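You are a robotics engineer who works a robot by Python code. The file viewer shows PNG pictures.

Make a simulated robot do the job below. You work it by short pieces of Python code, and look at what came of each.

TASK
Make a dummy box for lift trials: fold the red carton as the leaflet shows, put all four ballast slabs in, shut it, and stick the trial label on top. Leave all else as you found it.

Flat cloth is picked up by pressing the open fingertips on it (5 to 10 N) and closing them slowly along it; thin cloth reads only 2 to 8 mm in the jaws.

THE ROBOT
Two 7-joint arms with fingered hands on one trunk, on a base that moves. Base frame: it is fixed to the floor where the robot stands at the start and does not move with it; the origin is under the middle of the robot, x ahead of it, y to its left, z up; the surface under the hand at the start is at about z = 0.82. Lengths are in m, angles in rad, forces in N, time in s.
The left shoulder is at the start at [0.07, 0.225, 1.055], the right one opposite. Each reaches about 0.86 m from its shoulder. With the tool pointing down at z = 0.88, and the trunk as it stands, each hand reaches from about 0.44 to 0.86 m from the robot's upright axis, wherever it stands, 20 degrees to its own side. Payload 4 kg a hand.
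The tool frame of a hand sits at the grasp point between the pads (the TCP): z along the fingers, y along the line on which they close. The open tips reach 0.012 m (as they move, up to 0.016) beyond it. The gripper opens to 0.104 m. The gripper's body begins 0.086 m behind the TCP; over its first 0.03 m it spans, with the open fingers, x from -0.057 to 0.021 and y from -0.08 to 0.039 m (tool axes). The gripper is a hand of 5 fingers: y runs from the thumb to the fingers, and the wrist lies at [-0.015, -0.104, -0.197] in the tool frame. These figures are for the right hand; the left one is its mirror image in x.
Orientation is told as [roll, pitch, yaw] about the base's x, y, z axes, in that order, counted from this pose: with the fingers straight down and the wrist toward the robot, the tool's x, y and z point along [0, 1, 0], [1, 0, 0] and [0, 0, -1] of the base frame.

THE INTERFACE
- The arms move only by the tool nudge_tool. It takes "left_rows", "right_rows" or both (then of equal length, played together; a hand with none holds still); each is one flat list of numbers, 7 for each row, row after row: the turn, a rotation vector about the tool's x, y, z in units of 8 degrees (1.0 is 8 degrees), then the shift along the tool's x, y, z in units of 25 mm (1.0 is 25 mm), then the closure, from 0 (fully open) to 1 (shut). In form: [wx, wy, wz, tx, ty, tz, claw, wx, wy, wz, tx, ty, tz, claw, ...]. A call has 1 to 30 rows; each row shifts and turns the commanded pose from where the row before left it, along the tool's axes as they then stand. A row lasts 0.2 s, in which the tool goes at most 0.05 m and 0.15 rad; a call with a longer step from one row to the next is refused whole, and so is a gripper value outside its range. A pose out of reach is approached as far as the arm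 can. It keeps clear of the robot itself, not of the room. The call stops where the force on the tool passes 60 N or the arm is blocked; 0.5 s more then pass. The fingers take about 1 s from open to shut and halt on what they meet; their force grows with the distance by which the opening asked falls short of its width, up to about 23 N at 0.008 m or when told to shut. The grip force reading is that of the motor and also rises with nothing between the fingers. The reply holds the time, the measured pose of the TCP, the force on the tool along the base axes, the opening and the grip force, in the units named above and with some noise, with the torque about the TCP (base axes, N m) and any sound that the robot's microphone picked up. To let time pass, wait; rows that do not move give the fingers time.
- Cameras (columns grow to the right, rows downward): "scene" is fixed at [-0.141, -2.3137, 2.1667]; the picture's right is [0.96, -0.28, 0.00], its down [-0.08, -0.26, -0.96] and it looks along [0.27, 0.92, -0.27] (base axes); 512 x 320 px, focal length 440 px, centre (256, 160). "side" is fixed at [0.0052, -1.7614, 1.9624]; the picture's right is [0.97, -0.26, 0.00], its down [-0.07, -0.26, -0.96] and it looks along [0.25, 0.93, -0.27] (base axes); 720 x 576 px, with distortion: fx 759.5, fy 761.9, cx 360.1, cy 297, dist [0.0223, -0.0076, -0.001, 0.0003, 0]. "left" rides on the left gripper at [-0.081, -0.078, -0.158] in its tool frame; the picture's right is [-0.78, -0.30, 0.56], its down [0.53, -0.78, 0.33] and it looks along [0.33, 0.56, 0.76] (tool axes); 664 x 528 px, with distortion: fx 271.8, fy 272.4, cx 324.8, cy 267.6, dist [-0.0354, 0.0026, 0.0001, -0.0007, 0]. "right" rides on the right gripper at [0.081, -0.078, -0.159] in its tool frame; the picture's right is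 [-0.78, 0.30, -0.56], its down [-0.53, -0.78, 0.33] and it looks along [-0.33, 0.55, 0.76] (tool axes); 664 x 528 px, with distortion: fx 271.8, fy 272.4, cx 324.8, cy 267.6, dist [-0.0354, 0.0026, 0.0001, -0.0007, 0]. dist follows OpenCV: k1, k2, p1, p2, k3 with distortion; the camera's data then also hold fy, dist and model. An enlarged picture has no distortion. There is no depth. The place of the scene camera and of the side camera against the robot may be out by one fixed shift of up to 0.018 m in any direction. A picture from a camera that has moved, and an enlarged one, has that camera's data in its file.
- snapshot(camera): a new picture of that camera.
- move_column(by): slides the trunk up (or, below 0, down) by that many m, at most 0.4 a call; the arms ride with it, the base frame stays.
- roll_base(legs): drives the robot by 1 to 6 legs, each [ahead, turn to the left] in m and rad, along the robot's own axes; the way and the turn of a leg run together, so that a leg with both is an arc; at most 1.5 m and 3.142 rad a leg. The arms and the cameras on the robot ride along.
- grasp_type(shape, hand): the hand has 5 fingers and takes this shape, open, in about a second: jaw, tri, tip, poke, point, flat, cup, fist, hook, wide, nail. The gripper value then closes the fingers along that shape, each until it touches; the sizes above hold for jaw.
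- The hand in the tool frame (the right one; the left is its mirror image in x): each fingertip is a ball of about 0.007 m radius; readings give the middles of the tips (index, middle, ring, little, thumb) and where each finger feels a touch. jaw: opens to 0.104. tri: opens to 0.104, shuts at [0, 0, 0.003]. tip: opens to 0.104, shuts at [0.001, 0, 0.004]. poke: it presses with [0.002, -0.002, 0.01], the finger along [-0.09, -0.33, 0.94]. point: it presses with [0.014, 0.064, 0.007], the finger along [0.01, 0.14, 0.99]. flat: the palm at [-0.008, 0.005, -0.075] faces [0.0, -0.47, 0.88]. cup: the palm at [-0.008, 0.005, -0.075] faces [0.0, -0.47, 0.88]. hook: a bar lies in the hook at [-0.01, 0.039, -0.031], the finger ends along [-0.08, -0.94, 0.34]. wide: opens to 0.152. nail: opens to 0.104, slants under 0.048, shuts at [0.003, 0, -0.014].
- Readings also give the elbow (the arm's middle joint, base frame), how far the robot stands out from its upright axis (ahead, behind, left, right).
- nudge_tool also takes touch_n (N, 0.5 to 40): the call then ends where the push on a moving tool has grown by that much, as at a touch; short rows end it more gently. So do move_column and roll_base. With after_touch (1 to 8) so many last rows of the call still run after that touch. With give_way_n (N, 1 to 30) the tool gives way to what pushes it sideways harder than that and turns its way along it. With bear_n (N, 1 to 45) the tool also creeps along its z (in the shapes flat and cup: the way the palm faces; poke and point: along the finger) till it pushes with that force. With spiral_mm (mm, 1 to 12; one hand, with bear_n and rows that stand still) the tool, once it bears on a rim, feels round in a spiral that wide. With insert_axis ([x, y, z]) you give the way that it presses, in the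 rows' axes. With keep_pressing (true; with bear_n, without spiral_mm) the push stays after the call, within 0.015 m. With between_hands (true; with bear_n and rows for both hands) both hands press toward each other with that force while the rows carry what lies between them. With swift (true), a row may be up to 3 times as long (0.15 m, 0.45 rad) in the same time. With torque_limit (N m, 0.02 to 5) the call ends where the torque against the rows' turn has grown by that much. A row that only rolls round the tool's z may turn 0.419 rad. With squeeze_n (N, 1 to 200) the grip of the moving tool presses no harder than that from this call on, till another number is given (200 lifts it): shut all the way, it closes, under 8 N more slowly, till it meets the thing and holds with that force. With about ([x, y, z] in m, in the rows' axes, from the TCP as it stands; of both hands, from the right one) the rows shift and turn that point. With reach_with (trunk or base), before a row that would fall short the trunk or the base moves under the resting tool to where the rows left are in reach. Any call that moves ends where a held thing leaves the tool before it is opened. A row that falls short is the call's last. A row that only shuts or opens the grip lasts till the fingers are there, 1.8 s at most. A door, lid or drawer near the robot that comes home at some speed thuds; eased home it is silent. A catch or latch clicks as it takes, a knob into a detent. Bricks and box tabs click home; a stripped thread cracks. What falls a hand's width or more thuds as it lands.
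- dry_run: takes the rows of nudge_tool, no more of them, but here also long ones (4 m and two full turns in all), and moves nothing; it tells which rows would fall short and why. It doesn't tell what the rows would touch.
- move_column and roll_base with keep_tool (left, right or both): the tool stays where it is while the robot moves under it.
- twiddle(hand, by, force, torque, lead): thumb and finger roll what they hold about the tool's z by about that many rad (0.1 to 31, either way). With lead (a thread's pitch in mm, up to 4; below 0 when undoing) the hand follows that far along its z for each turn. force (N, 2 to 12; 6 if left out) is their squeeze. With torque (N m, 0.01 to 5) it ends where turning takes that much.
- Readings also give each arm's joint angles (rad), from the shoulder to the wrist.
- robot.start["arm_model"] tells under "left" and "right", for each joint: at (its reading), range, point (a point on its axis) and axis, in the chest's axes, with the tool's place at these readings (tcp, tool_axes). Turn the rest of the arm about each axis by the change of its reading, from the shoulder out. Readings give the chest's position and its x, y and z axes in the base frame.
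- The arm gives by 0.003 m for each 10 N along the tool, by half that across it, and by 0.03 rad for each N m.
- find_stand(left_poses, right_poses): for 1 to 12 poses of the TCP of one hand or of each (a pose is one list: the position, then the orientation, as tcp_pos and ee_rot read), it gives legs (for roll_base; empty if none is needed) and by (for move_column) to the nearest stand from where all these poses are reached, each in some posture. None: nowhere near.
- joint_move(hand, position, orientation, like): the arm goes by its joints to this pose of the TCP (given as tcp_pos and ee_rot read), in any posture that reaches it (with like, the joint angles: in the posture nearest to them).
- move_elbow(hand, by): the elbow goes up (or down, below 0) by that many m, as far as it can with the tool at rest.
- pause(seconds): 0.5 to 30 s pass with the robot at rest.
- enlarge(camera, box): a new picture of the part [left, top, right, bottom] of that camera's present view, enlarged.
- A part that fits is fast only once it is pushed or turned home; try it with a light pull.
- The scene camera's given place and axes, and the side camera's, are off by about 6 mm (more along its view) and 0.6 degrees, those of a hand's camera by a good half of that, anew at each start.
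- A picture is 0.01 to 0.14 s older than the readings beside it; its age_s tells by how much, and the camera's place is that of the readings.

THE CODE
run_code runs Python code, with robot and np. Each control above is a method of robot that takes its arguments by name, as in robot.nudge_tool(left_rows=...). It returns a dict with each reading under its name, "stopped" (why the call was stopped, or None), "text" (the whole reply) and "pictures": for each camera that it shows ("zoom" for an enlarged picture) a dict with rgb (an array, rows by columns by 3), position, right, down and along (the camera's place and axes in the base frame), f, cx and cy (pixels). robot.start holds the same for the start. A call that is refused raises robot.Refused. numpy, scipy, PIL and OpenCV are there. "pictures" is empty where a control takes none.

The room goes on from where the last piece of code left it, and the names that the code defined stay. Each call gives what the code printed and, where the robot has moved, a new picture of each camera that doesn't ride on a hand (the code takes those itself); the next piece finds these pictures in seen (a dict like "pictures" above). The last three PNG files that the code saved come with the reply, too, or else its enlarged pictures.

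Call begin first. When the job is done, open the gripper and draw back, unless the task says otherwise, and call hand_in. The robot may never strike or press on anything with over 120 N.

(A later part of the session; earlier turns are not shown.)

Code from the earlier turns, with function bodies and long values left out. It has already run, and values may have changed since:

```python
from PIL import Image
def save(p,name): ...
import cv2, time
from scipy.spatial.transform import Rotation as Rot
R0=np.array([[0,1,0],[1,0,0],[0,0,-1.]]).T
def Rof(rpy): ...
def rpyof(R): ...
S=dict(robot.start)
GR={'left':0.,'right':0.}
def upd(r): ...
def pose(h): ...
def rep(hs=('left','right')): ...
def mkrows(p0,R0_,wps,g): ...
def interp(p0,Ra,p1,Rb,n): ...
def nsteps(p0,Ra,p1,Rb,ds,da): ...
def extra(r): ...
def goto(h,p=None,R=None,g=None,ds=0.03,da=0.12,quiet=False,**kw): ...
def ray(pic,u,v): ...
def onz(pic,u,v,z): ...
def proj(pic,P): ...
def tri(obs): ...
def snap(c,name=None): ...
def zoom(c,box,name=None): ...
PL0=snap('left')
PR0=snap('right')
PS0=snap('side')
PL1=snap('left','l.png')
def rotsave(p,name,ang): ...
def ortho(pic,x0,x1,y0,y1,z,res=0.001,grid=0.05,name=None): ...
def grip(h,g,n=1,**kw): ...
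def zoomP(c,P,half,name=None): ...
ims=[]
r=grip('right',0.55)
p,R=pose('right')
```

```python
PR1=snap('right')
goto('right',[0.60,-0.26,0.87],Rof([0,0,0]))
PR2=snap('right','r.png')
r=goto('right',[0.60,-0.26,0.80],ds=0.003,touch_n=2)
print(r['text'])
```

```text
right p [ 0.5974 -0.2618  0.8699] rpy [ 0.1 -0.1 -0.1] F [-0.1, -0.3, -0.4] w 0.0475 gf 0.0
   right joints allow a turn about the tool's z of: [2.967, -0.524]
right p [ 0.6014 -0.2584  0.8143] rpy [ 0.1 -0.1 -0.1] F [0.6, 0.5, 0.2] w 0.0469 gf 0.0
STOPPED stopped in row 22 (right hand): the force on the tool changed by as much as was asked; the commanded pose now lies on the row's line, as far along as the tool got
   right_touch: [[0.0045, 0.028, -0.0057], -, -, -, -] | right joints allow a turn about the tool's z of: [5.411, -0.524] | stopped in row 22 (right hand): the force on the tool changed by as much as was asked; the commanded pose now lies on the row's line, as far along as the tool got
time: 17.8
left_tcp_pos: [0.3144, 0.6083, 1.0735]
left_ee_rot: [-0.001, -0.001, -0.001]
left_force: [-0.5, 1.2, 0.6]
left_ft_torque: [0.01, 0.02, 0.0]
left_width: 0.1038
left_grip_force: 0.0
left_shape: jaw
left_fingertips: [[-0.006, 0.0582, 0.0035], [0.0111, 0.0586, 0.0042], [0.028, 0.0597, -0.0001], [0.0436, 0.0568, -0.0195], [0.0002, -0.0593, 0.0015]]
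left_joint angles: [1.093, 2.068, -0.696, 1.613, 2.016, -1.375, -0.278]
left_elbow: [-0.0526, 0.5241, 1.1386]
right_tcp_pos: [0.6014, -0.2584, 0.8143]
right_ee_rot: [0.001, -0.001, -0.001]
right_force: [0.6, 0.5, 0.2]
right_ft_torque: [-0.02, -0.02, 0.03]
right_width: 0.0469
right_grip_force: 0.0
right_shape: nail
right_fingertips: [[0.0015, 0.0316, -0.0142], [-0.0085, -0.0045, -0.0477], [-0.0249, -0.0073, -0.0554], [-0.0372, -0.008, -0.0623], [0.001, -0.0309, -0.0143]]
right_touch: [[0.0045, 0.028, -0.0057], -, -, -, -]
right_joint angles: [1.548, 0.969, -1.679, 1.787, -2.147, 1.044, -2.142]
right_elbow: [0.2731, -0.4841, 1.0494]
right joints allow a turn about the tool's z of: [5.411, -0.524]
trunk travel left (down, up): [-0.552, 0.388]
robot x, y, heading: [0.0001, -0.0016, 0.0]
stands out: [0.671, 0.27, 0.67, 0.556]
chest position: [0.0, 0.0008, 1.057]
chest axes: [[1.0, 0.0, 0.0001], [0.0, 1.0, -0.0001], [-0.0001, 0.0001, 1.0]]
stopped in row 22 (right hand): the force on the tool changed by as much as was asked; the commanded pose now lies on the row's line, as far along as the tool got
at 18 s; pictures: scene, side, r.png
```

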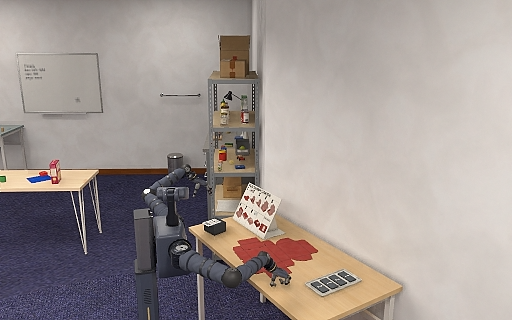

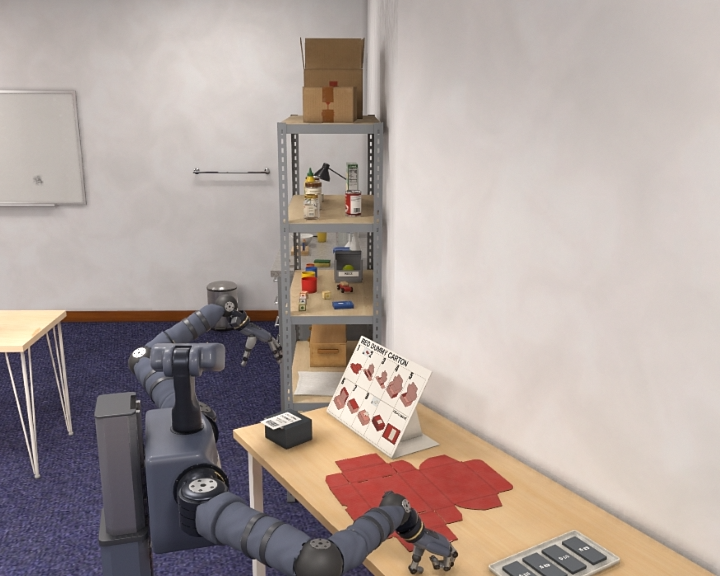

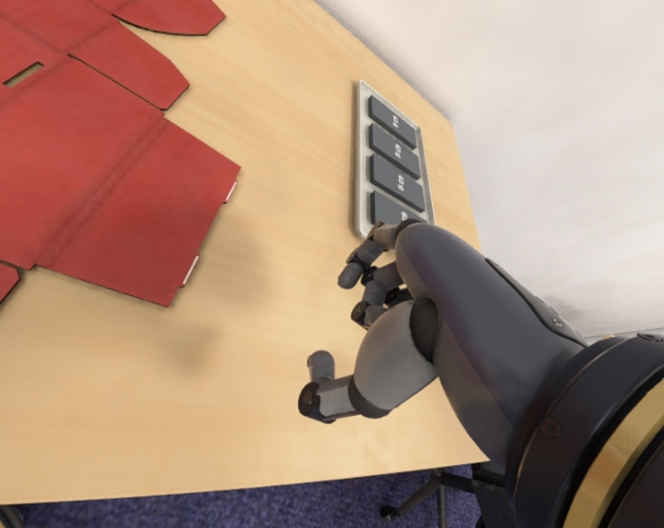

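```python
goto('right',[0.60,-0.26,0.90],Rof([0,0,0]))
goto('right',[0.50,-0.12,1.02],Rof([0,0,0]))
PR3=snap('right','r.png')
CF={'o':np.array([0.607,0.090,0.82]),'a':np.radians(7.5)}
def CR(): return Rot.from_euler('z',CF['a']).as_matrix()
def W(u,v,w=0.): return CF['o']+CR()@np.array([u,v,w],float)
def Cc(P): return (np.asarray(P)-CF['o'])@CR()
def orthoC(pic,u0,u1,v0,v1,w=0.003,res=0.0005,grid=0.02,name=None,lab=1):
    us=np.arange(u1,u0,-res); vs=np.arange(v1,v0,-res)
    U,V=np.meshgrid(us,vs,indexing='ij')
    P=np.stack([U,V,np.full_like(U,w)],-1)@CR().T+CF['o']
    uv=proj(pic,P).astype(np.float32)
    im=cv2.remap(np.ascontiguousarray(pic['rgb']),uv[...,0],uv[...,1],cv2.INTER_CUBIC)
    if grid:
        gu=np.arange(np.ceil(u0/grid),np.floor(u1/grid)+1); gv=np.arange(np.ceil(v0/grid),np.floor(v1/grid)+1)
        for i in gu:
            r=int(round((u1-i*grid)/res))
            if i%lab==0: cv2.putText(im,'%d'%round(i*grid*1000),(2,r+4),0,0.4,(0,255,255),1)
            for j in gv:
                c=int(round((v1-j*grid)/res)); cv2.drawMarker(im,(c,r),(0,255,255),0,3,1)
        for j in gv:
            c=int(round((v1-j*grid)/res))
            if j%lab==0: cv2.putText(im,'%d'%round(j*grid*1000),(c-12,12),0,0.4,(0,255,255),1)
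    if name: Image.fromarray(im).save(name)
    return im
orthoC(PR3,-0.17,0.39,-0.29,0.29,name='o1.png');
```

```text
right p [ 0.6002 -0.2623  0.8979] rpy [ 0.1  0.1 -0.1] F [1.6, -0.2, 0.1] w 0.0477 gf 0.0
   right joints allow a turn about the tool's z of: [2.793, -0.524]
right p [ 0.4976 -0.1172  1.0199] rpy [-0.4 -0.1  0.2] F [-0.1, 0.1, -0.5] w 0.0477 gf 0.0
   right joints allow a turn about the tool's z of: [5.411, -0.873]
at 21 s; pictures: scene, side, r.png, o1.png
```

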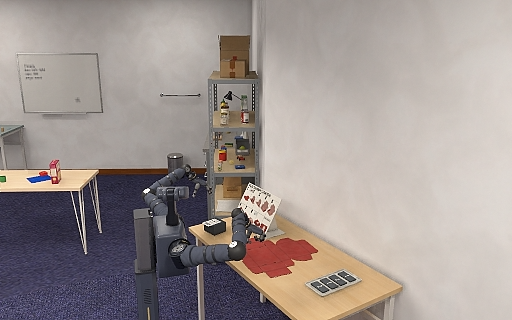

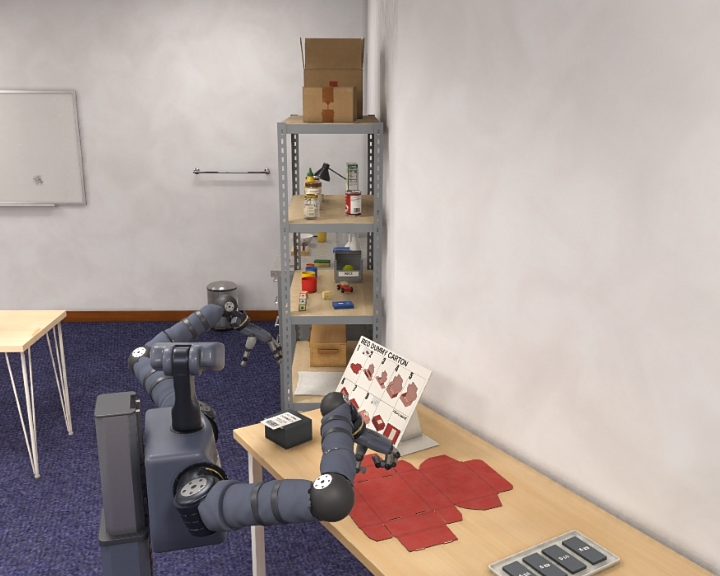

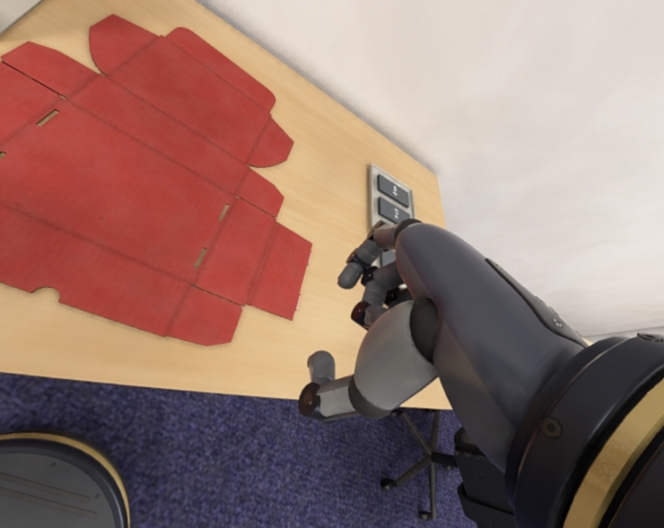

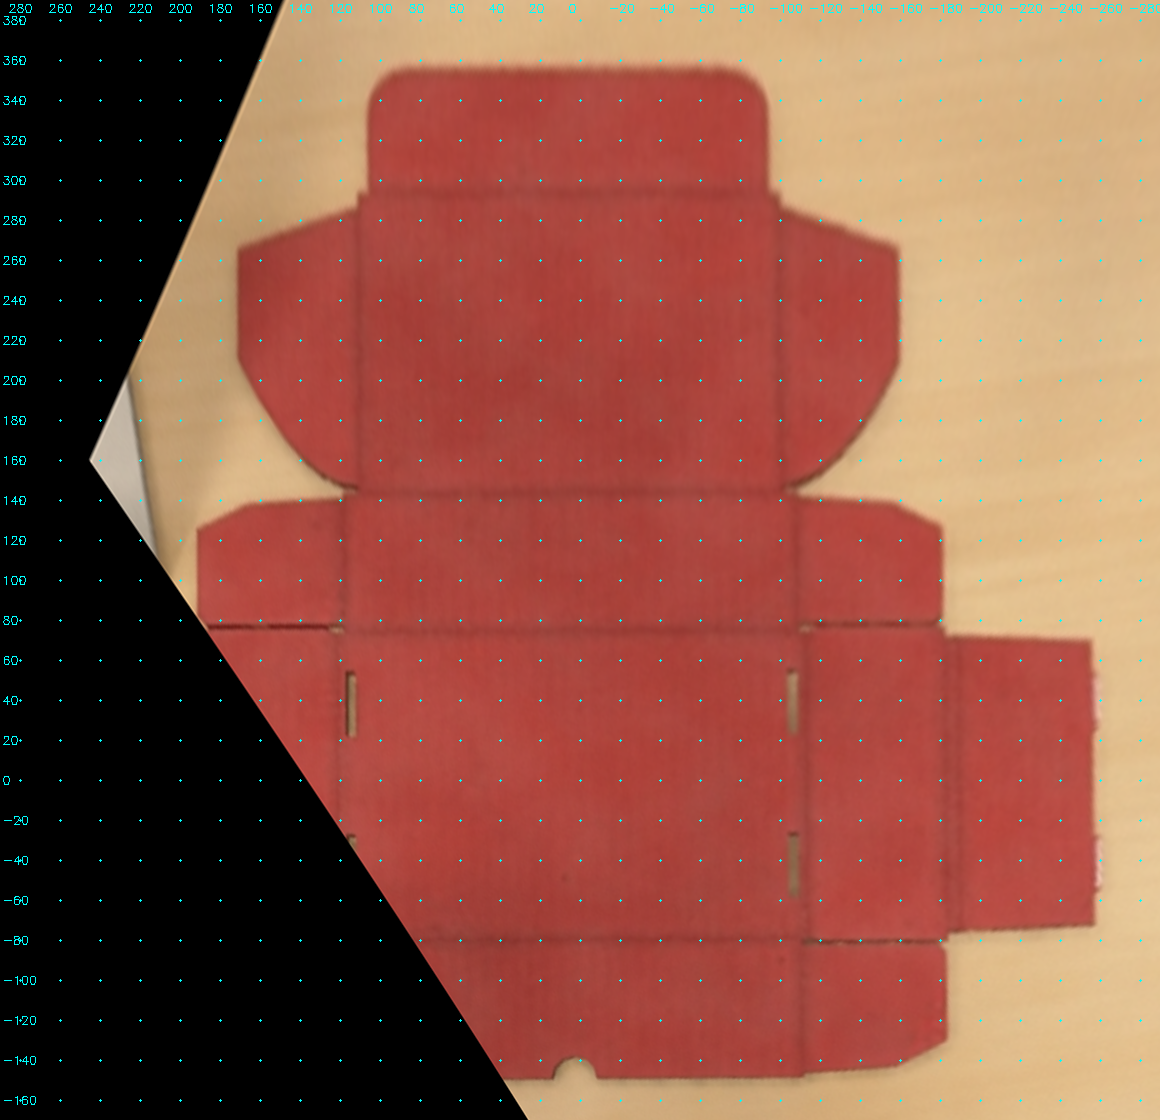

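```python
CF['o']=W(-0.002,0.0043); CF['a']+=np.radians(0.0)
CMD={}
def sync(h,wait=True):
    if wait: upd(robot.pause(seconds=0.5))
    CMD[h]=pose(h)
def rv(ax,deg): return Rot.from_rotvec(np.array(ax,float)/np.linalg.norm(ax)*np.radians(deg)).as_matrix()
def dense(start,keys,ds,da):
    wps=[];p,R=start
    for p1,R1 in keys:
        p1=np.array(p1,float)
        wps+=interp(p,R,p1,R1,nsteps(p,R,p1,R1,ds,da)); p,R=p1,R1
    return wps
def nearest_on(start,wps,h):
    pm,Rm=pose(h); best=None; prev=start
    for w in wps:
        for s in np.linspace(0,1,11):
            p=prev[0]+(w[0]-prev[0])*s
            R=prev[1]@Rot.from_rotvec(Rot.from_matrix(prev[1].T@w[1]).as_rotvec()*s).as_matrix()
            d=np.linalg.norm(p-pm)+0.1*Rot.from_matrix(R.T@Rm).magnitude()
            if best is None or d<best[0]: best=(d,p,R)
        prev=w
    return best[1],best[2]
def repC(h):
    p,R=pose(h); F=np.array(S[h+'_force'])@CR()
    e=(p-CMD[h][0])@CR()*1000
    print(h,'C',(Cc(p)*1000).round(1),'err',e.round(1),'aerr',round(np.degrees(Rot.from_matrix(R.T@CMD[h][1]).magnitude()),1),'F',F.round(1),'w',S[h+'_width'],'gf',S[h+'_grip_force'])
def run(paths,g=None,quiet=False,**kw):
    # paths: dict hand -> list of waypoints (equal length)
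    n=max(len(v) for v in paths.values()); g=g or {}
    paths={h:list(v)+[v[-1]]*(n-len(v)) for h,v in paths.items()}
    gs={h:(list(g[h]) if hasattr(g.get(h),'__len__') else [g.get(h,GR[h])]*n) for h in paths}
    for i in range(0,n,30):
        args={h+'_rows':mkrows(*CMD[h],paths[h][i:i+30],gs[h][i:i+30]) for h in paths}
        r=upd(robot.nudge_tool(**args,**kw))
        for h in paths:
            GR[h]=gs[h][i:i+30][-1]
            if r['stopped']: CMD[h]=nearest_on(CMD[h],paths[h][i:i+30],h)
            else: CMD[h]=paths[h][i:i+30][-1]
        if r['stopped']: break
    if not quiet:
        for h in paths: repC(h)
        print('   ',extra(r).replace('the commanded pose now lies on the row\'s line, as far along as the tool got','~'))
    return r
def mv(h,p=None,R=None,g=None,ds=0.03,da=0.12,**kw):
    p=CMD[h][0] if p is None else p; R=CMD[h][1] if R is None else R
    return run({h:dense(CMD[h],[(p,R)],ds,da)},g={h:GR[h] if g is None else g},**kw)
def mvs(h,keys,g=None,ds=0.03,da=0.12,**kw):
    return run({h:dense(CMD[h],keys,ds,da)},g={h:GR[h] if g is None else g},**kw)
def rel(h,du=0,dv=0,dw=0,**kw): return mv(h,CMD[h][0]+CR()@np.array([du,dv,dw]),**kw)
def shape(h,s):
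    r=upd(robot.grasp_type(shape=s,hand=h)); GR[h]=0.; return r
for i in range(3):
    upd(robot.pause(seconds=0.5)); print(S['right_tcp_pos'],S['right_ee_rot'],S['left_tcp_pos'],S['chest position'])
sync('left');sync('right')
for tilt in [5,10,-10]:
    R=rv([0,1,0],-tilt)@Rof([0,0,0])
    mv('right',[0.60,-0.26,0.85],R,quiet=True); repC('right')
    r=mv('right',[0.60,-0.26,0.80],R,ds=0.003,touch_n=2)
    p,Rm=pose('right')
    print(tilt,[(p+Rm@np.array(t))[2].round(4) for t in S['right_fingertips']],S['right_fingertips'])
    mv('right',[0.60,-0.26,0.85],R,quiet=True)
```

```text
[0.4975, -0.1172, 1.0196] [-0.005, -0.002, 0.005] [0.3138, 0.6066, 1.0733] [0.0004, 0.0005, 1.0582]
[0.4976, -0.1174, 1.0195] [-0.005, -0.002, 0.005] [0.3139, 0.6065, 1.0734] [0.0004, 0.0004, 1.0582]
[0.4976, -0.1175, 1.0196] [-0.005, -0.002, 0.005] [0.3139, 0.6064, 1.0734] [0.0004, 0.0004, 1.0582]
right C [ -47.3 -351.9   31.4] err [ 3.3 -1.5  1.4] aerr 0.5 F [ 0.6 -0.5  0.4] w 0.0477 gf 0.0
right C [ -48.9 -351.    -3.2] err [ 1.7 -0.6  0. ] aerr 0.5 F [-0.7 -0.8 -0.1] w 0.0477 gf 0.0
    right_touch: [-, -, -, -, [-0.0026, -0.0267, -0.006]] | right joints allow a turn about the tool's z of: [5.411, -0.524] | stopped in row 14 (right hand): the force on the tool changed by as much as was asked; ~
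5 [np.float64(0.8338), np.float64(0.864), np.float64(0.8715), np.float64(0.8784), np.float64(0.8283)] [[0.0015, 0.0316, -0.0142], [-0.0085, -0.0045, -0.0477], [-0.0249, -0.0073, -0.0554], [-0.0372, -0.008, -0.0623], [0.001, -0.0309, -0.0143]]
right C [ -50.  -352.    30.4] err [ 0.6 -1.6  0.4] aerr 0.3 F [-0.8 -0.4 -0.4] w 0.0477 gf 0.1
right C [ -50.1 -351.1   -0.6] err [ 0.5 -0.7 -0. ] aerr 0.4 F [-0.1  0.   0. ] w 0.0477 gf 0.1
    right_touch: [-, -, -, -, [-0.0031, -0.0352, -0.0074]] | right joints allow a turn about the tool's z of: [5.411, -0.524] | stopped in row 12 (right hand): the force on the tool changed by as much as was asked; ~
10 [np.float64(0.8387), np.float64(0.8657), np.float64(0.8728), np.float64(0.8794), np.float64(0.8283)] [[0.0015, 0.0316, -0.0142], [-0.0085, -0.0045, -0.0477], [-0.0249, -0.0073, -0.0554], [-0.0372, -0.008, -0.0623], [0.001, -0.0309, -0.0143]]
right C [ -50.7 -349.7   30.1] err [-0.1  0.7  0.1] aerr 0.3 F [-0.5  0.1  0.4] w 0.0477 gf 0.0
right C [ -48.9 -350.    -2.3] err [1.8 0.4 0.1] aerr 0.2 F [ 0.2 -0.1  2.3] w 0.0469 gf 0.0
    right_touch: [[0.0039, 0.027, -0.0058], -, -, -, -] | right joints allow a turn about the tool's z of: [2.269, -0.349] | stopped in row 13 (right hand): the force on the tool changed by as much as was asked; ~
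-10 [np.float64(0.8266), np.float64(0.8655), np.float64(0.8735), np.float64(0.8804), np.float64(0.8371)] [[0.0007, 0.0306, -0.0144], [-0.0085, -0.0045, -0.0477], [-0.0249, -0.0073, -0.0554], [-0.0372, -0.008, -0.0623], [0.001, -0.0309, -0.0143]]
at 39 s; pictures: scene, side
```

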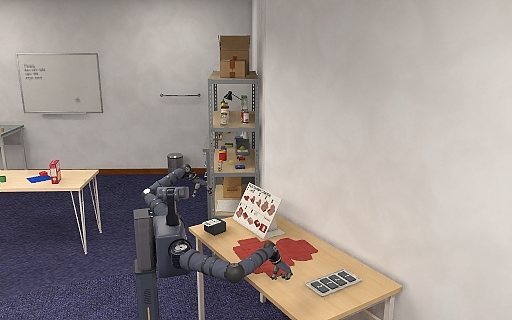

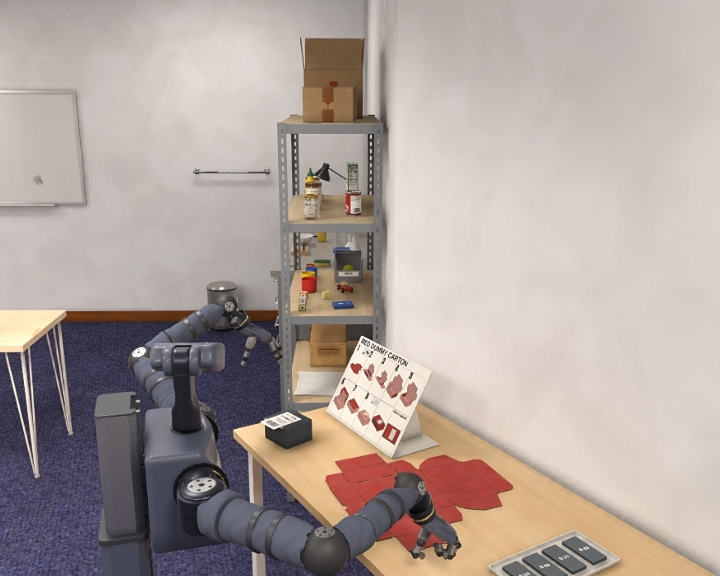

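```python
def RC(yaw=0,pitch=0,roll=0):
    # yaw about vertical (deg, relative to carton); pitch about tool x (+ : fingers side rises); roll about tool y
    return CR()@rv([0,0,1],yaw)@rv([0,1,0],-pitch)@rv([1,0,0],roll)@R0
def dry(h,keys):
    wps=dense(CMD[h],keys,0.5,0.6)
    r=robot.dry_run(**{h+'_rows':mkrows(*CMD[h],wps,GR[h])}); print(r['text'][:700]); return r
mv('right',W(-0.08,-0.30,0.12),RC(0,7))
shape('left','tip')
dry('left',[(np.array([0.45,0.40,1.05]),RC(-40)),(W(0.0,0.045,0.15),RC(-90)),(W(0.0,0.045,0.01),RC(-90))])
```

```text
right C [ -78.1 -300.8  120. ] err [ 1.9 -0.8  0. ] aerr 0.3 F [0.  0.8 0.4] w 0.0478 gf 0.1
    right joints allow a turn about the tool's z of: [5.585, -0.524]
every row is in reach
left fingertips at the last pose, as now bent (base frame): [[0.607, 0.083, 0.827], [0.607, 0.145, 0.874], [0.623, 0.151, 0.881], [0.634, 0.154, 0.887], [0.591, 0.2, 0.827]]
at 42 s; pictures: scene, side
```

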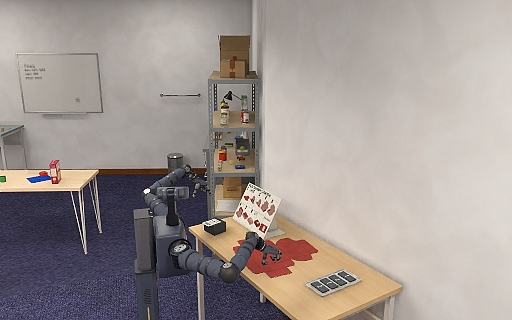

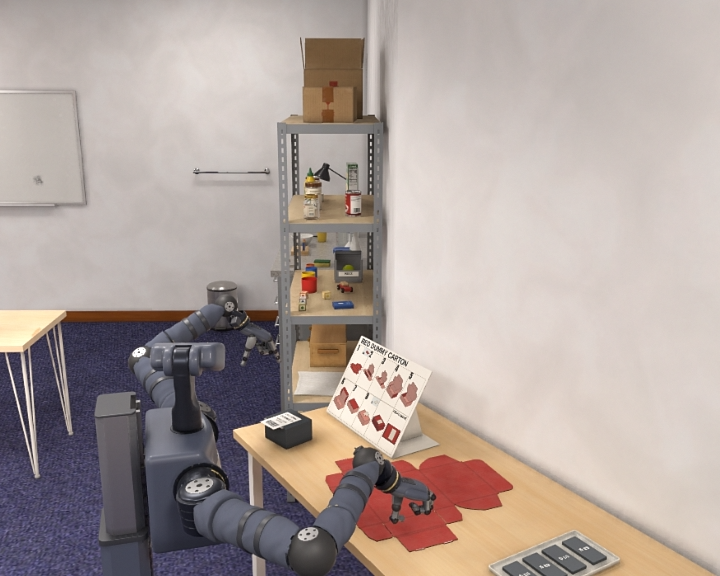

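```python
mvs('left',[(np.array([0.45,0.36,1.07]),RC(-40)),(W(0.0,0.045,0.15),RC(-90))])
print(S['left_elbow'],S['left_joint angles'])
PL2=snap('left','l.png')
orthoC(PL2,-0.17,0.39,-0.29,0.29,name='o1.png');
```

```text
left C [ -0.5  46.5 148. ] err [-0.5  1.5 -2. ] aerr 0.4 F [-0.1 -0.9 -0.1] w 0.0976 gf 0.0
    left joints allow a turn about the tool's z of: [0.873, -3.665]
[0.3623, 0.3633, 0.998] [1.311, 0.461, -0.691, 1.262, 1.532, -1.73, -0.721]
at 49 s; pictures: scene, side, l.png, o1.png
```

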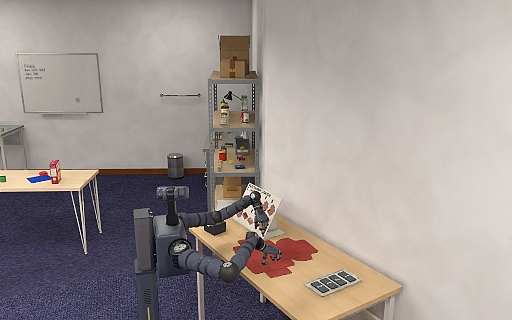

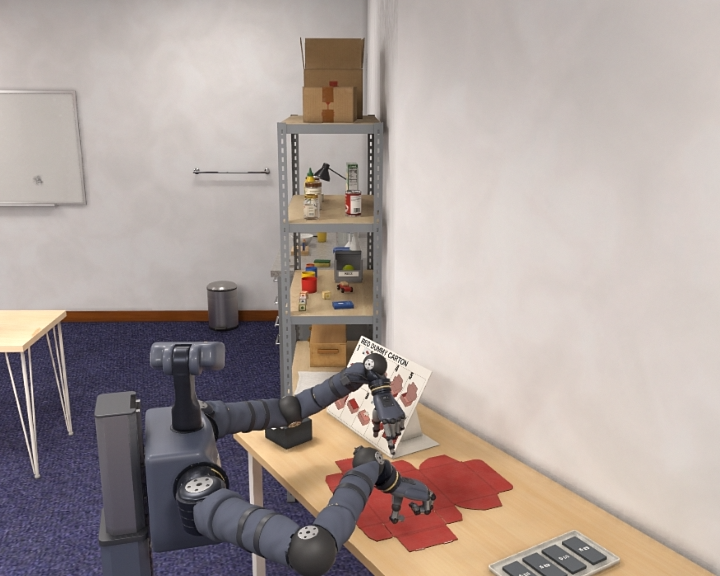

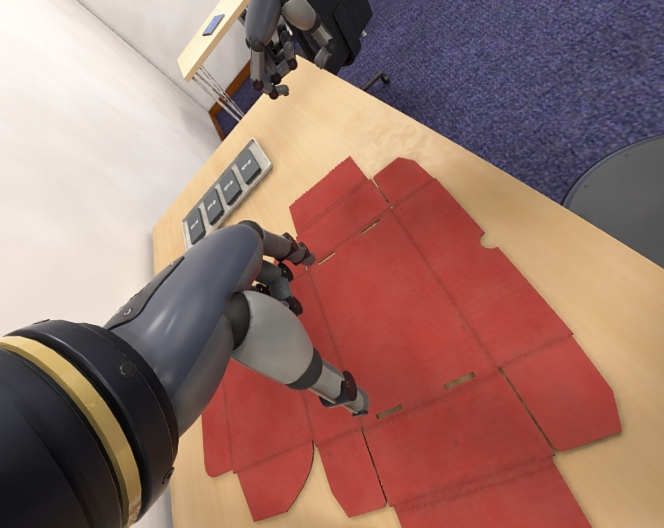

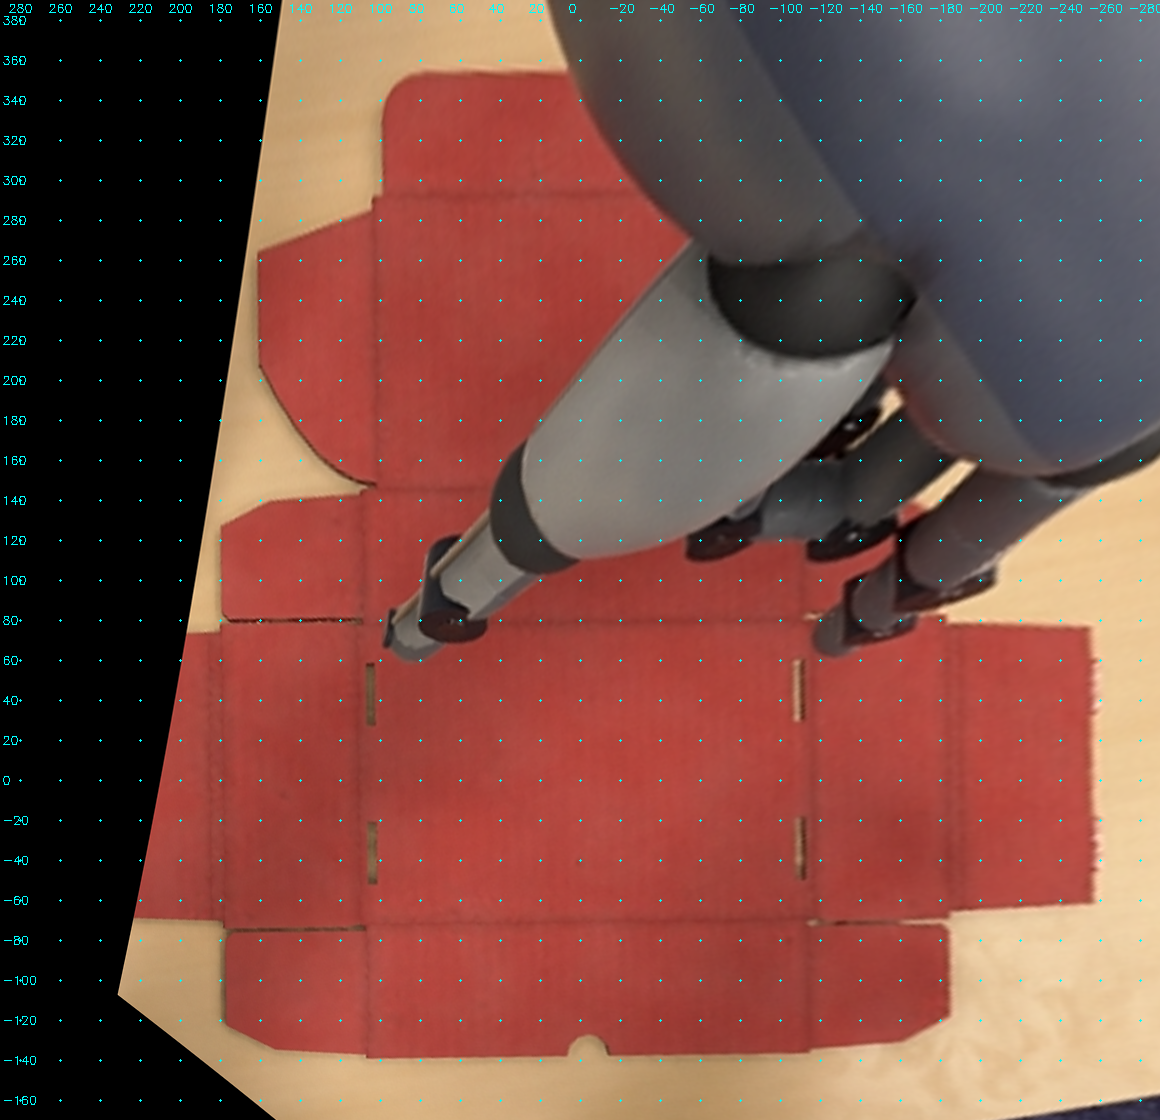

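```python
r=upd(robot.move_column(by=0.12)); sync('left');sync('right'); rep()
CAL=[('left',PL0),('left',PL1),('left',PL2),('right',PR0),('right',PR1),('right',PR2),('right',PR3)]
def snapcal(h):
    upd(robot.pause(seconds=0.5)); p=snap(h); CAL.append((h,p)); return p
snapcal('left');snapcal('right')
mv('left',W(-0.05,0.06,0.06),RC(-90)); snapcal('left'); print(S['left_elbow'])
mv('left',W(-0.05,0.14,0.10),RC(-40)); snapcal('left'); print(S['left_elbow'])
mv('left',W(-0.15,0.26,0.16),RC(-20)); snapcal('left'); print(S['left_elbow'])
mv('right',W(-0.05,-0.10,0.15),RC(50)); snapcal('right'); print(S['right_elbow'])
mv('right',W(-0.02,-0.10,0.06),RC(90)); snapcal('right'); print(S['right_elbow'])
mv('right',W(-0.10,-0.14,0.05),RC(20)); snapcal('right'); print(S['right_elbow'])
ims=[cv2.resize(p['rgb'],None,fx=.6,fy=.6) for h,p in CAL[7:]]
Image.fromarray(np.vstack([np.hstack(ims[:4]),np.hstack(ims[4:8])])).save('z1.png')
```

```text
left p [0.5982 0.1407 1.0879] rpy [ -0.1   0.3 -82.3] F [-0.6, -0.3, 0.2] w 0.0976 gf 0.1
right p [ 0.5655 -0.2128  1.0598] rpy [ 0.  -7.1  7.6] F [-0.6, 0.3, -1.0] w 0.0478 gf 0.0
left C [-52.6  56.9  59.9] err [-2.6 -3.1 -0.1] aerr 0.3 F [0.4 0.5 0.6] w 0.0976 gf 0.1
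    left joints allow a turn about the tool's z of: [2.269, -2.094]
[0.2849, 0.4045, 1.0008]
left C [-49.1 139.3 101.7] err [ 0.9 -0.7  1.7] aerr 0.6 F [-0.2 -0.8  0.4] w 0.0976 gf 0.1
    left joints allow a turn about the tool's z of: [3.142, -2.618]
[0.2221, 0.4733, 1.017]
left C [-148.5  259.8  158.9] err [ 1.5 -0.2 -1.1] aerr 0.6 F [ 0.2 -0.   0. ] w 0.0976 gf 0.0
    left joints allow a turn about the tool's z of: [3.665, -1.047]
[0.0752, 0.5509, 1.2296]
right C [ -50.3 -101.5  150.2] err [-0.3 -1.5  0.2] aerr 0.6 F [-0.4 -0.   0.6] w 0.0478 gf 0.0
    right joints allow a turn about the tool's z of: [3.316, 0.0]
[0.3653, -0.3745, 1.2002]
right C [ -50.2 -101.2  150.1] err [-30.2  -1.2  90.1] aerr 40.4 F [-0.1 -0.6 -0.4] w 0.0478 gf 0.0
    right hand out of reach, approached as far as the arm can: row 1 (row 1: joint 7 at its end (1 is at the shoulder); short by 0.016 m and 0.122 rad) | right joints allow a turn about the tool's z of: [3.316, 0.0]
[0.3653, -0.3745, 1.2002]
right C [-137.2  -79.7  139.7] err [-37.2  60.3  89.7] aerr 40.1 F [-0.3  0.7 -0.2] w 0.0478 gf 0.1
    right joints allow a turn about the tool's z of: [4.887, -1.396]
[0.3878, -0.2958, 1.2195]
at 77 s; pictures: scene, side, z1.png
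```

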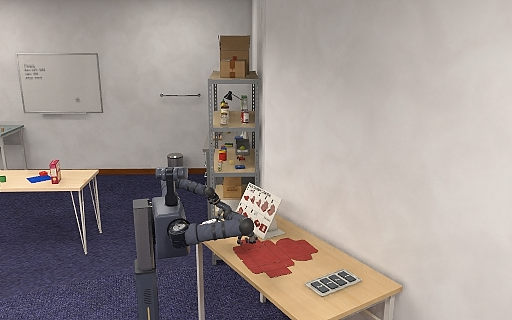

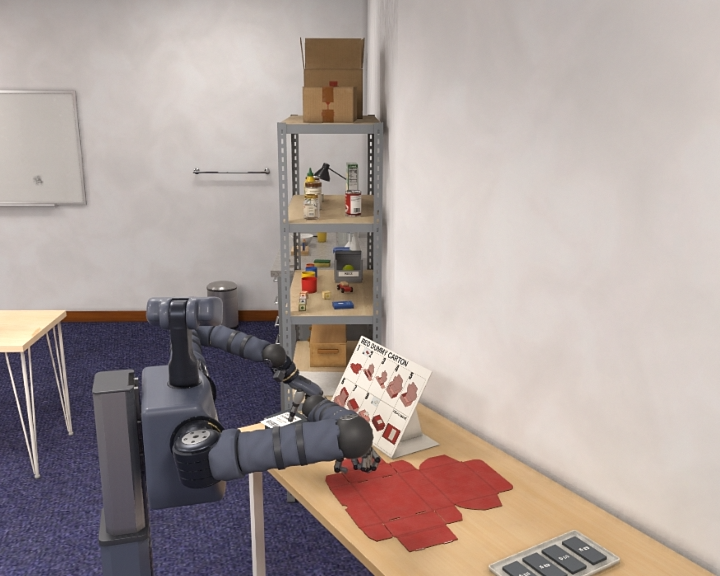

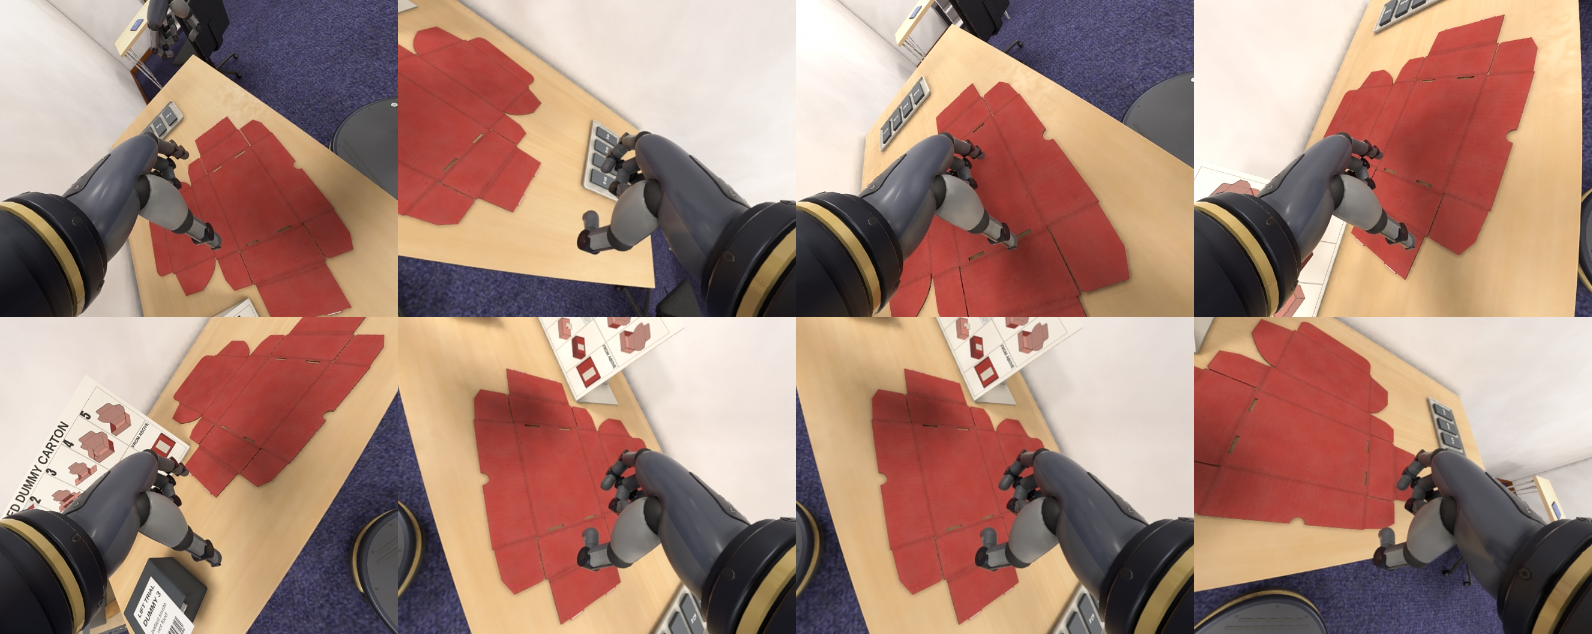

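```python
class Short(Exception): pass
def run(paths,g=None,quiet=False,**kw):
    n=max(len(v) for v in paths.values()); g=g or {}
    paths={h:list(v)+[v[-1]]*(n-len(v)) for h,v in paths.items()}
    gs={h:(list(g[h]) if hasattr(g.get(h),'__len__') else [g.get(h,GR[h])]*n) for h in paths}
    for i in range(0,n,30):
        args={h+'_rows':mkrows(*CMD[h],paths[h][i:i+30],gs[h][i:i+30]) for h in paths}
        r=upd(robot.nudge_tool(**args,**kw))
        short='out of reach' in r['text'] or 'short by' in r['text']
        for h in paths:
            GR[h]=gs[h][i:i+30][-1]
            if r['stopped'] or short: CMD[h]=nearest_on(CMD[h],paths[h][i:i+30],h)
            else: CMD[h]=paths[h][i:i+30][-1]
        if r['stopped'] or short: break
    bad=short or (r['stopped'] and 'touch_n' not in kw and 'torque_limit' not in kw)
    if not quiet or bad:
        for h in paths: repC(h)
        ex=[e for e in extra(r).split(' | ') if 'joints allow' not in e]
        if ex: print('   ',' | '.join(ex).replace('the commanded pose now lies on the row\'s line, as far along as the tool got','~'))
    if bad: raise Short(r['stopped'] or 'short')
    return r
AM=robot.start['arm_model']
def fk(h,q):
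    m=AM[h]; R=np.eye(3); t=np.zeros(3); pts=[];axs=[]
    for i in range(7):
        a=np.array(m['axis'][i]);p=np.array(m['point'][i]); a=a/np.linalg.norm(a)
        pts.append(R@p+t); axs.append(R@a)
        Ri=Rot.from_rotvec(a*(q[i]-m['at'][i])).as_matrix()
        t=t+R@(p-Ri@p); R=R@Ri
    Cp=np.array(S['chest position']);Ca=np.array(S['chest axes']).T
    return Cp+Ca@(R@np.array(m['tcp'])+t), Ca@R@np.array(m['tool_axes']).T, np.array([Cp+Ca@p for p in pts])
from scipy.optimize import least_squares
def ik(h,p,R,q0,elbz=None):
    lo,hi=np.array(AM[h]['range']).T; q0=np.clip(np.array(q0,float),lo+1e-3,hi-1e-3)
    def f(q):
        a,b,pts=fk(h,q)
        e=list((a-p)*100)+list(Rot.from_matrix(R.T@b).as_rotvec()*20)+list((q-q0)*0.02)
        if elbz is not None: e.append((pts[3][2]-elbz)*3)
        return e
    s=least_squares(f,q0,bounds=(lo,hi)); a,b,pts=fk(h,s.x)
    return s.x,np.linalg.norm(a-p),pts[3]
sync('right'); 
print(fk('right',S['right_joint angles'])[0],S['right_tcp_pos'],S['right_joint angles'])
mv('right',np.array([0.50,-0.25,1.10]),RC(0))
q=np.array(S['right_joint angles']); q2=q.copy(); q2[4]+=np.pi; q2[5]*=-1; q2[6]+=np.pi
print(q, ik('right',*CMD['right'],q2))
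```

```text
[ 0.4778 -0.0034  0.9594] [0.479, -0.0031, 0.9597] [1.728, 0.284, -1.782, 1.998, -2.108, 1.595, -1.175]
right C [-147.6 -325.9  279.9] err [ 0.9  1.5 -0.1] aerr 0.3 F [ 0.3  0.2 -0.2] w 0.0478 gf 0.1
[ 1.963  1.147 -1.63   2.101 -1.763  1.316 -2.269] (array([ 1.9629,  1.149 , -1.6295,  2.1013,  1.3797, -1.3131,  0.863 ]), np.float64(1.5858982904910751e-09), array([ 0.2114, -0.5192,  1.2374]))
at 82 s; pictures: scene, side
```

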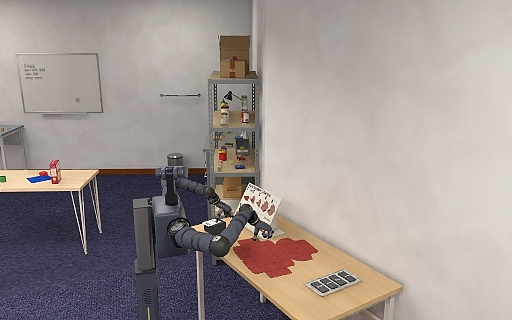

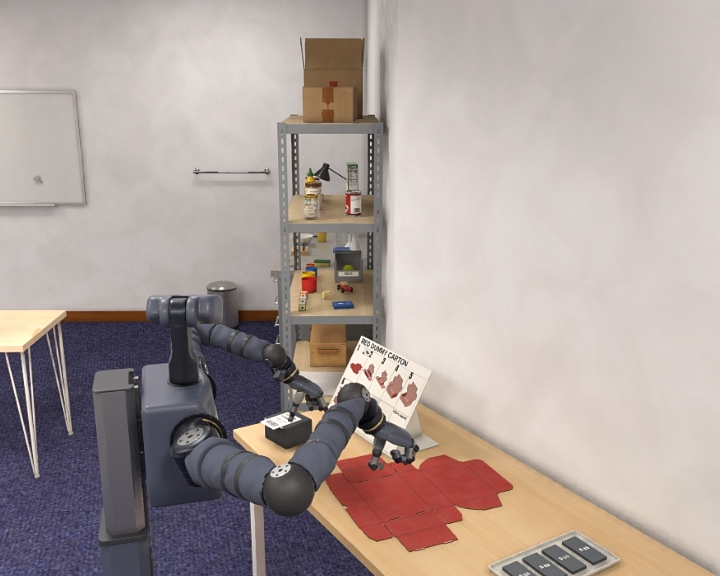

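```python
def jm(h,p,R,like):
    r=upd(robot.joint_move(hand=h,position=[float(x) for x in p],orientation=[float(x) for x in rpyof(R)],like=[float(x) for x in like]))
    CMD[h]=(np.array(p,float),R); upd(robot.pause(seconds=0.5)); repC(h); print(S[h+'_joint angles'],extra(r)); return r
jm('right',*CMD['right'],[1.96,1.149,-1.63,2.1,1.38,-1.313,0.863])
```

```text
right C [-148.8 -326.1  279.7] err [-0.3  1.4 -0.3] aerr 0.3 F [-1.1  0.6 -1.1] w 0.0478 gf 0.0
[1.923, 1.154, -1.574, 2.101, 1.379, -1.335, 0.859]
at 90 s; pictures: scene, side
```

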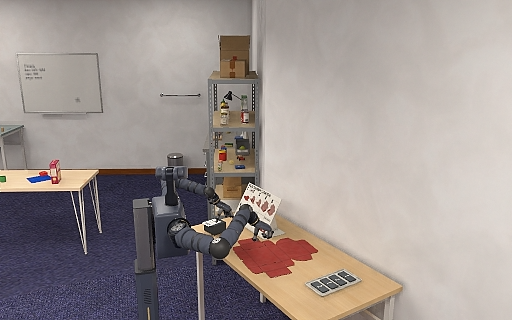

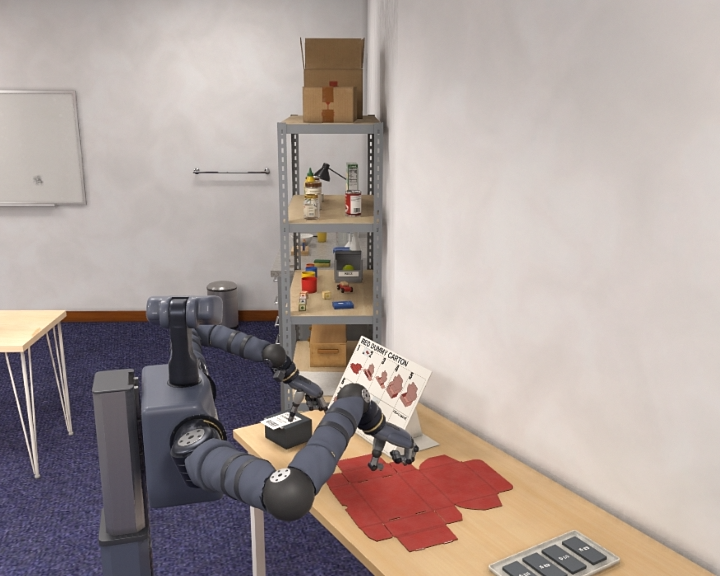

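```python
mv('right',W(-0.05,-0.12,0.15),RC(50),quiet=True)
mv('right',W(-0.02,-0.08,0.06),RC(90)); snapcal('right'); print(S['right_elbow'],S['right_joint angles'])
mv('right',W(-0.10,-0.14,0.04),RC(20)); snapcal('right')
mv('right',W(-0.10,-0.20,0.12),RC(70)); snapcal('right')
CAL.append(('side',PS0)); 
def camR(p): return np.array([p['right'],p['down'],p['along']]).T
def corr(p,x):
    q=dict(p); Rc=camR(p); q['position']=np.array(p['position'])+Rc@x[:3]
    Rn=Rc@Rot.from_rotvec(x[3:]).as_matrix(); q['right'],q['down'],q['along']=Rn.T; return q
def redpts(p):
    im=p['rgb'].astype(np.float32); 
    s=(im[...,0]-im[...,1])/(im[...,0]+10)   # redness
    from skimage import measure
    return s
try:
    import skimage; print('skimage')
except Exception as e: print(e)
for h,p in [CAL[2],CAL[6]]:
    im=p['rgb']; print(im[300,450],im[200,550],im[150,150],im[340,100])
```

```text
right C [-21.1 -78.5  60.5] err [-1.1  1.5  0.5] aerr 0.3 F [ 0.4  0.1 -0.1] w 0.0478 gf 0.0
[0.387, -0.2896, 1.1058] [1.328, 0.25, -1.447, 1.012, 1.904, -1.15, -1.089]
right C [ -98.9 -141.2   42.6] err [ 1.1 -1.2  2.6] aerr 0.3 F [ 0.6  0.6 -0.3] w 0.0478 gf 0.0
right C [-101.1 -198.9  121.8] err [-1.1  1.1  1.8] aerr 0.3 F [ 0.7 -0.3  0.1] w 0.0478 gf 0.0
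No module named 'skimage'
[169  68  60] [195 162 128] [233 225 220] [45 44 50]
[66 65 73] [219 211 206] [164  72  65] [206 168 121]
at 105 s; pictures: scene, side
```

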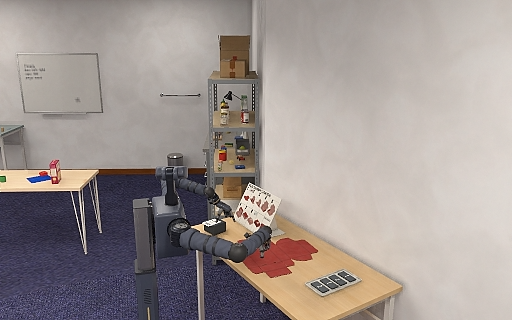

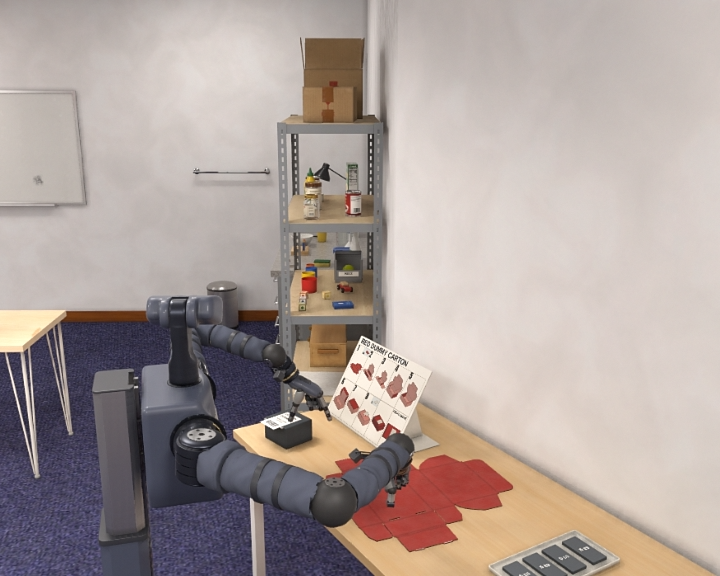

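```python
from scipy.ndimage import map_coordinates
# straight edges (u,v in mm, v>=0), each with a free normal offset
E0=[((-146,16),(-146,108)),((-144.5,118),(-140.5,160)),((-138,164),(-129,182)),((-125,185),(-84,185)),
    ((-72,198),(-70.5,256)),((-67,259),(-60,259)),((-20,259),(20,259)),((60,259),(67,259)),((70.5,256),(72,198)),
    ((84,185),(125,185)),((129,182),(138,164)),((140.5,160),(143.5,124)),
    ((215,164),(264,164)),((269,160),(286,111)),((302,100),(335,100)),((358,78),(358,2))]
def edge_samples():
    out=[]
    for k,(a,b) in enumerate(E0):
        a=np.array(a,float);b=np.array(b,float);L=np.linalg.norm(b-a);t=(b-a)/L;n=np.array([-t[1],t[0]])
        for s in np.linspace(0,1,max(2,int(L/5))):
            for sg in (1,-1): out.append((k,s,*((a+(b-a)*s)*[1,sg]),*(n*[1,sg])))
    return np.array(out)
ES=edge_samples()
print(ES[0],ES[-1])
def model_pts(o,a,off):
    k=ES[:,0].astype(int); s=ES[:,1]
    d=off[k,0]+off[k,1]*(s-0.5)
    uv=(ES[:,2:4]+ES[:,4:6]*d[:,None])/1000
    Rz=Rot.from_euler('z',a).as_matrix()
    P=np.c_[uv,np.full(len(uv),0.003)]@Rz.T+np.array([o[0],o[1],0.82]); N=np.c_[ES[:,4:6],np.zeros(len(uv))]@Rz.T
    return P,N
def find_edges(pic,P,N,rng):
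    im=pic['rgb'].astype(np.float32); H,Wd=im.shape[:2]
    uv=proj(pic,P); T=np.cross(N,[0,0,1.]); t=proj(pic,P+T*0.001)-uv; t/=np.linalg.norm(t,axis=1)[:,None]+1e-9
    n=np.c_[-t[:,1],t[:,0]]; sg=np.sign(((proj(pic,P+N*0.001)-uv)*n).sum(1)); n*=sg[:,None]
    ss=np.arange(-rng-4,rng+6.01,0.25); res=[]
    for i in range(len(P)):
        q=uv[i]+n[i]*ss[:,None]
        if q.min()<2 or q[:,0].max()>Wd-3 or q[:,1].max()>H-3: continue
        c=np.array([map_coordinates(im[...,j],[q[:,1],q[:,0]],order=1) for j in range(3)]).T
        a,b=c[:6].mean(0),c[-4:].mean(0)
        if not(a[0]>1.9*a[1] and a[0]>80 and 1.1<b[0]/b[1]<1.4 and b[1]>1.15*b[2] and b[0]>110): continue
        # first departure from the red colour: half way in luminance-weighted colour distance
        lum=c@[.3,.59,.11]; d=lum-a@[.3,.59,.11]
        j=np.argmax(np.abs(d)>14)
        if j<6: continue
        seg=d[j:j+10]; 
        ext=seg.min() if d[j]<0 else seg.max()
        jj=np.argmax((d*np.sign(ext))>abs(ext)/2)
        if jj<1: continue
        y0,y1=d[jj-1],d[jj]; s=ss[jj-1]+0.25*(ext/2-y0)/(y1-y0+1e-9)
        facing=(np.array(pic['position'])-P[i])@N[i]>0
        w=1.0 if (not facing or ext<0) else 0.3
        res.append((i,*(uv[i]+n[i]*s),*n[i],w))
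    return np.array(res).reshape(-1,6)
cams=['left','right','side']
x=np.zeros(18+3+2*len(E0)); x[18:21]=[CF['o'][0],CF['o'][1],CF['a']]
def unpack(x): return {c:x[6*i:6*i+6] for i,c in enumerate(cams)},x[18:20],x[20],x[21:21+2*len(E0)].reshape(-1,2)
for it,rng in enumerate([14,10,6,4]):
    cx,o,a,off=unpack(x); P,N=model_pts(o,a,off)
    OB=[find_edges(corr(p,cx[h]),P,N,rng if h!='side' else min(rng,6)) for h,p in CAL]
    def f(x):
        cx,o,a,off=unpack(x); P,N=model_pts(o,a,off); e=[]
        for (h,p),ob in zip(CAL,OB):
            if len(ob)==0: continue
            uv=proj(corr(p,cx[h]),P[ob[:,0].astype(int)]); e.append(((uv-ob[:,1:3])*ob[:,3:5]).sum(1)*ob[:,5])
        pri=np.r_[x[:18]/np.tile([.004]*3+[.007]*3,3)*np.repeat([1,1,.4],6)*1.5,off.ravel()*0.2,(off[0,0]+off[3,0]*0)*0]
        return np.r_[np.concatenate(e),pri]
    s=least_squares(f,x,loss='soft_l1',f_scale=1.0,x_scale=np.r_[[.003]*21,[1]*(2*len(E0))]); x=s.x
    print(it,[len(o) for o in OB],np.sqrt(np.mean(s.fun**2)))
cx,o,a,off=unpack(x); print(cx,o,np.degrees(a)); print(off.round(1).T)
```

```text
[   0.    0. -146.   16.   -1.    0.] [ 15.   1. 358.  -2.   1.  -0.]
0 [84, 50, 140, 186, 162, 61, 178, 193, 148, 105, 185, 189, 156, 156, 161, 116, 112, 118, 188] 1.7483841309465455
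1 [94, 60, 151, 196, 164, 61, 181, 206, 150, 115, 193, 209, 158, 158, 170, 117, 132, 126, 186] 1.1361468837971325
2 [102, 69, 156, 209, 166, 63, 187, 210, 153, 115, 197, 215, 163, 163, 171, 122, 136, 135, 187] 0.6643856924592167
3 [111, 78, 162, 217, 166, 64, 187, 217, 153, 117, 202, 224, 178, 178, 176, 127, 137, 137, 203] 0.6023567254362454
{'left': array([-0.0002, -0.001 , -0.0087,  0.0012,  0.0028,  0.0031]), 'right': array([-0.0033, -0.0012,  0.0045,  0.005 ,  0.0042, -0.0015]), 'side': array([ 0.0087,  0.0073,  0.002 ,  0.005 ,  0.0013, -0.002 ])} [0.6064 0.094 ] 8.010504796637163
[[-0.5 -0.9  0.1  0.   0.8 -0.  -0.  -0.1  1.  -0.8 -0.1 -0.7 -0.1 -0.1 -0.6 -0.6]
 [-0.1  0.9 -0.2 -0.5 -1.2 -0.1 -0.2  0.   0.8  0.3  0.1 -0.2 -0.   0.3 -0.1 -0.1]]
at 105 s; pictures: none, as the robot has not moved
```

```python
CX=cx; CF['o']=np.array([o[0],o[1],0.82]); CF['a']=a
def snap(c,name=None):
    p=corr(robot.snapshot(camera=c)['pictures'][c],CX[c]); p['cam']=c
    if name: save(p,name)
    return p
def zoom(c,box,name=None):
    p=corr(robot.enlarge(camera=c,box=[int(b) for b in box])['pictures']['zoom'],CX[c]); p['cam']=c
    if name: save(p,name)
    return p
mv('right',W(-0.02,-0.25,0.10),RC(60)); upd(robot.pause(seconds=0.5))
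a=zoomP('right',W(0,-0.15,0),150,'z1.png')
orthoC(a,-0.16,0.17,-0.28,0.0,res=0.0003,grid=0.01,lab=2,name='o1.png');
```

```text
right C [ -21.6 -247.9  100.3] err [-1.6  2.1  0.3] aerr 0.4 F [ 0.3  0.3 -0.7] w 0.0478 gf 0.1
at 110 s; pictures: scene, side, z1.png, o1.png
```

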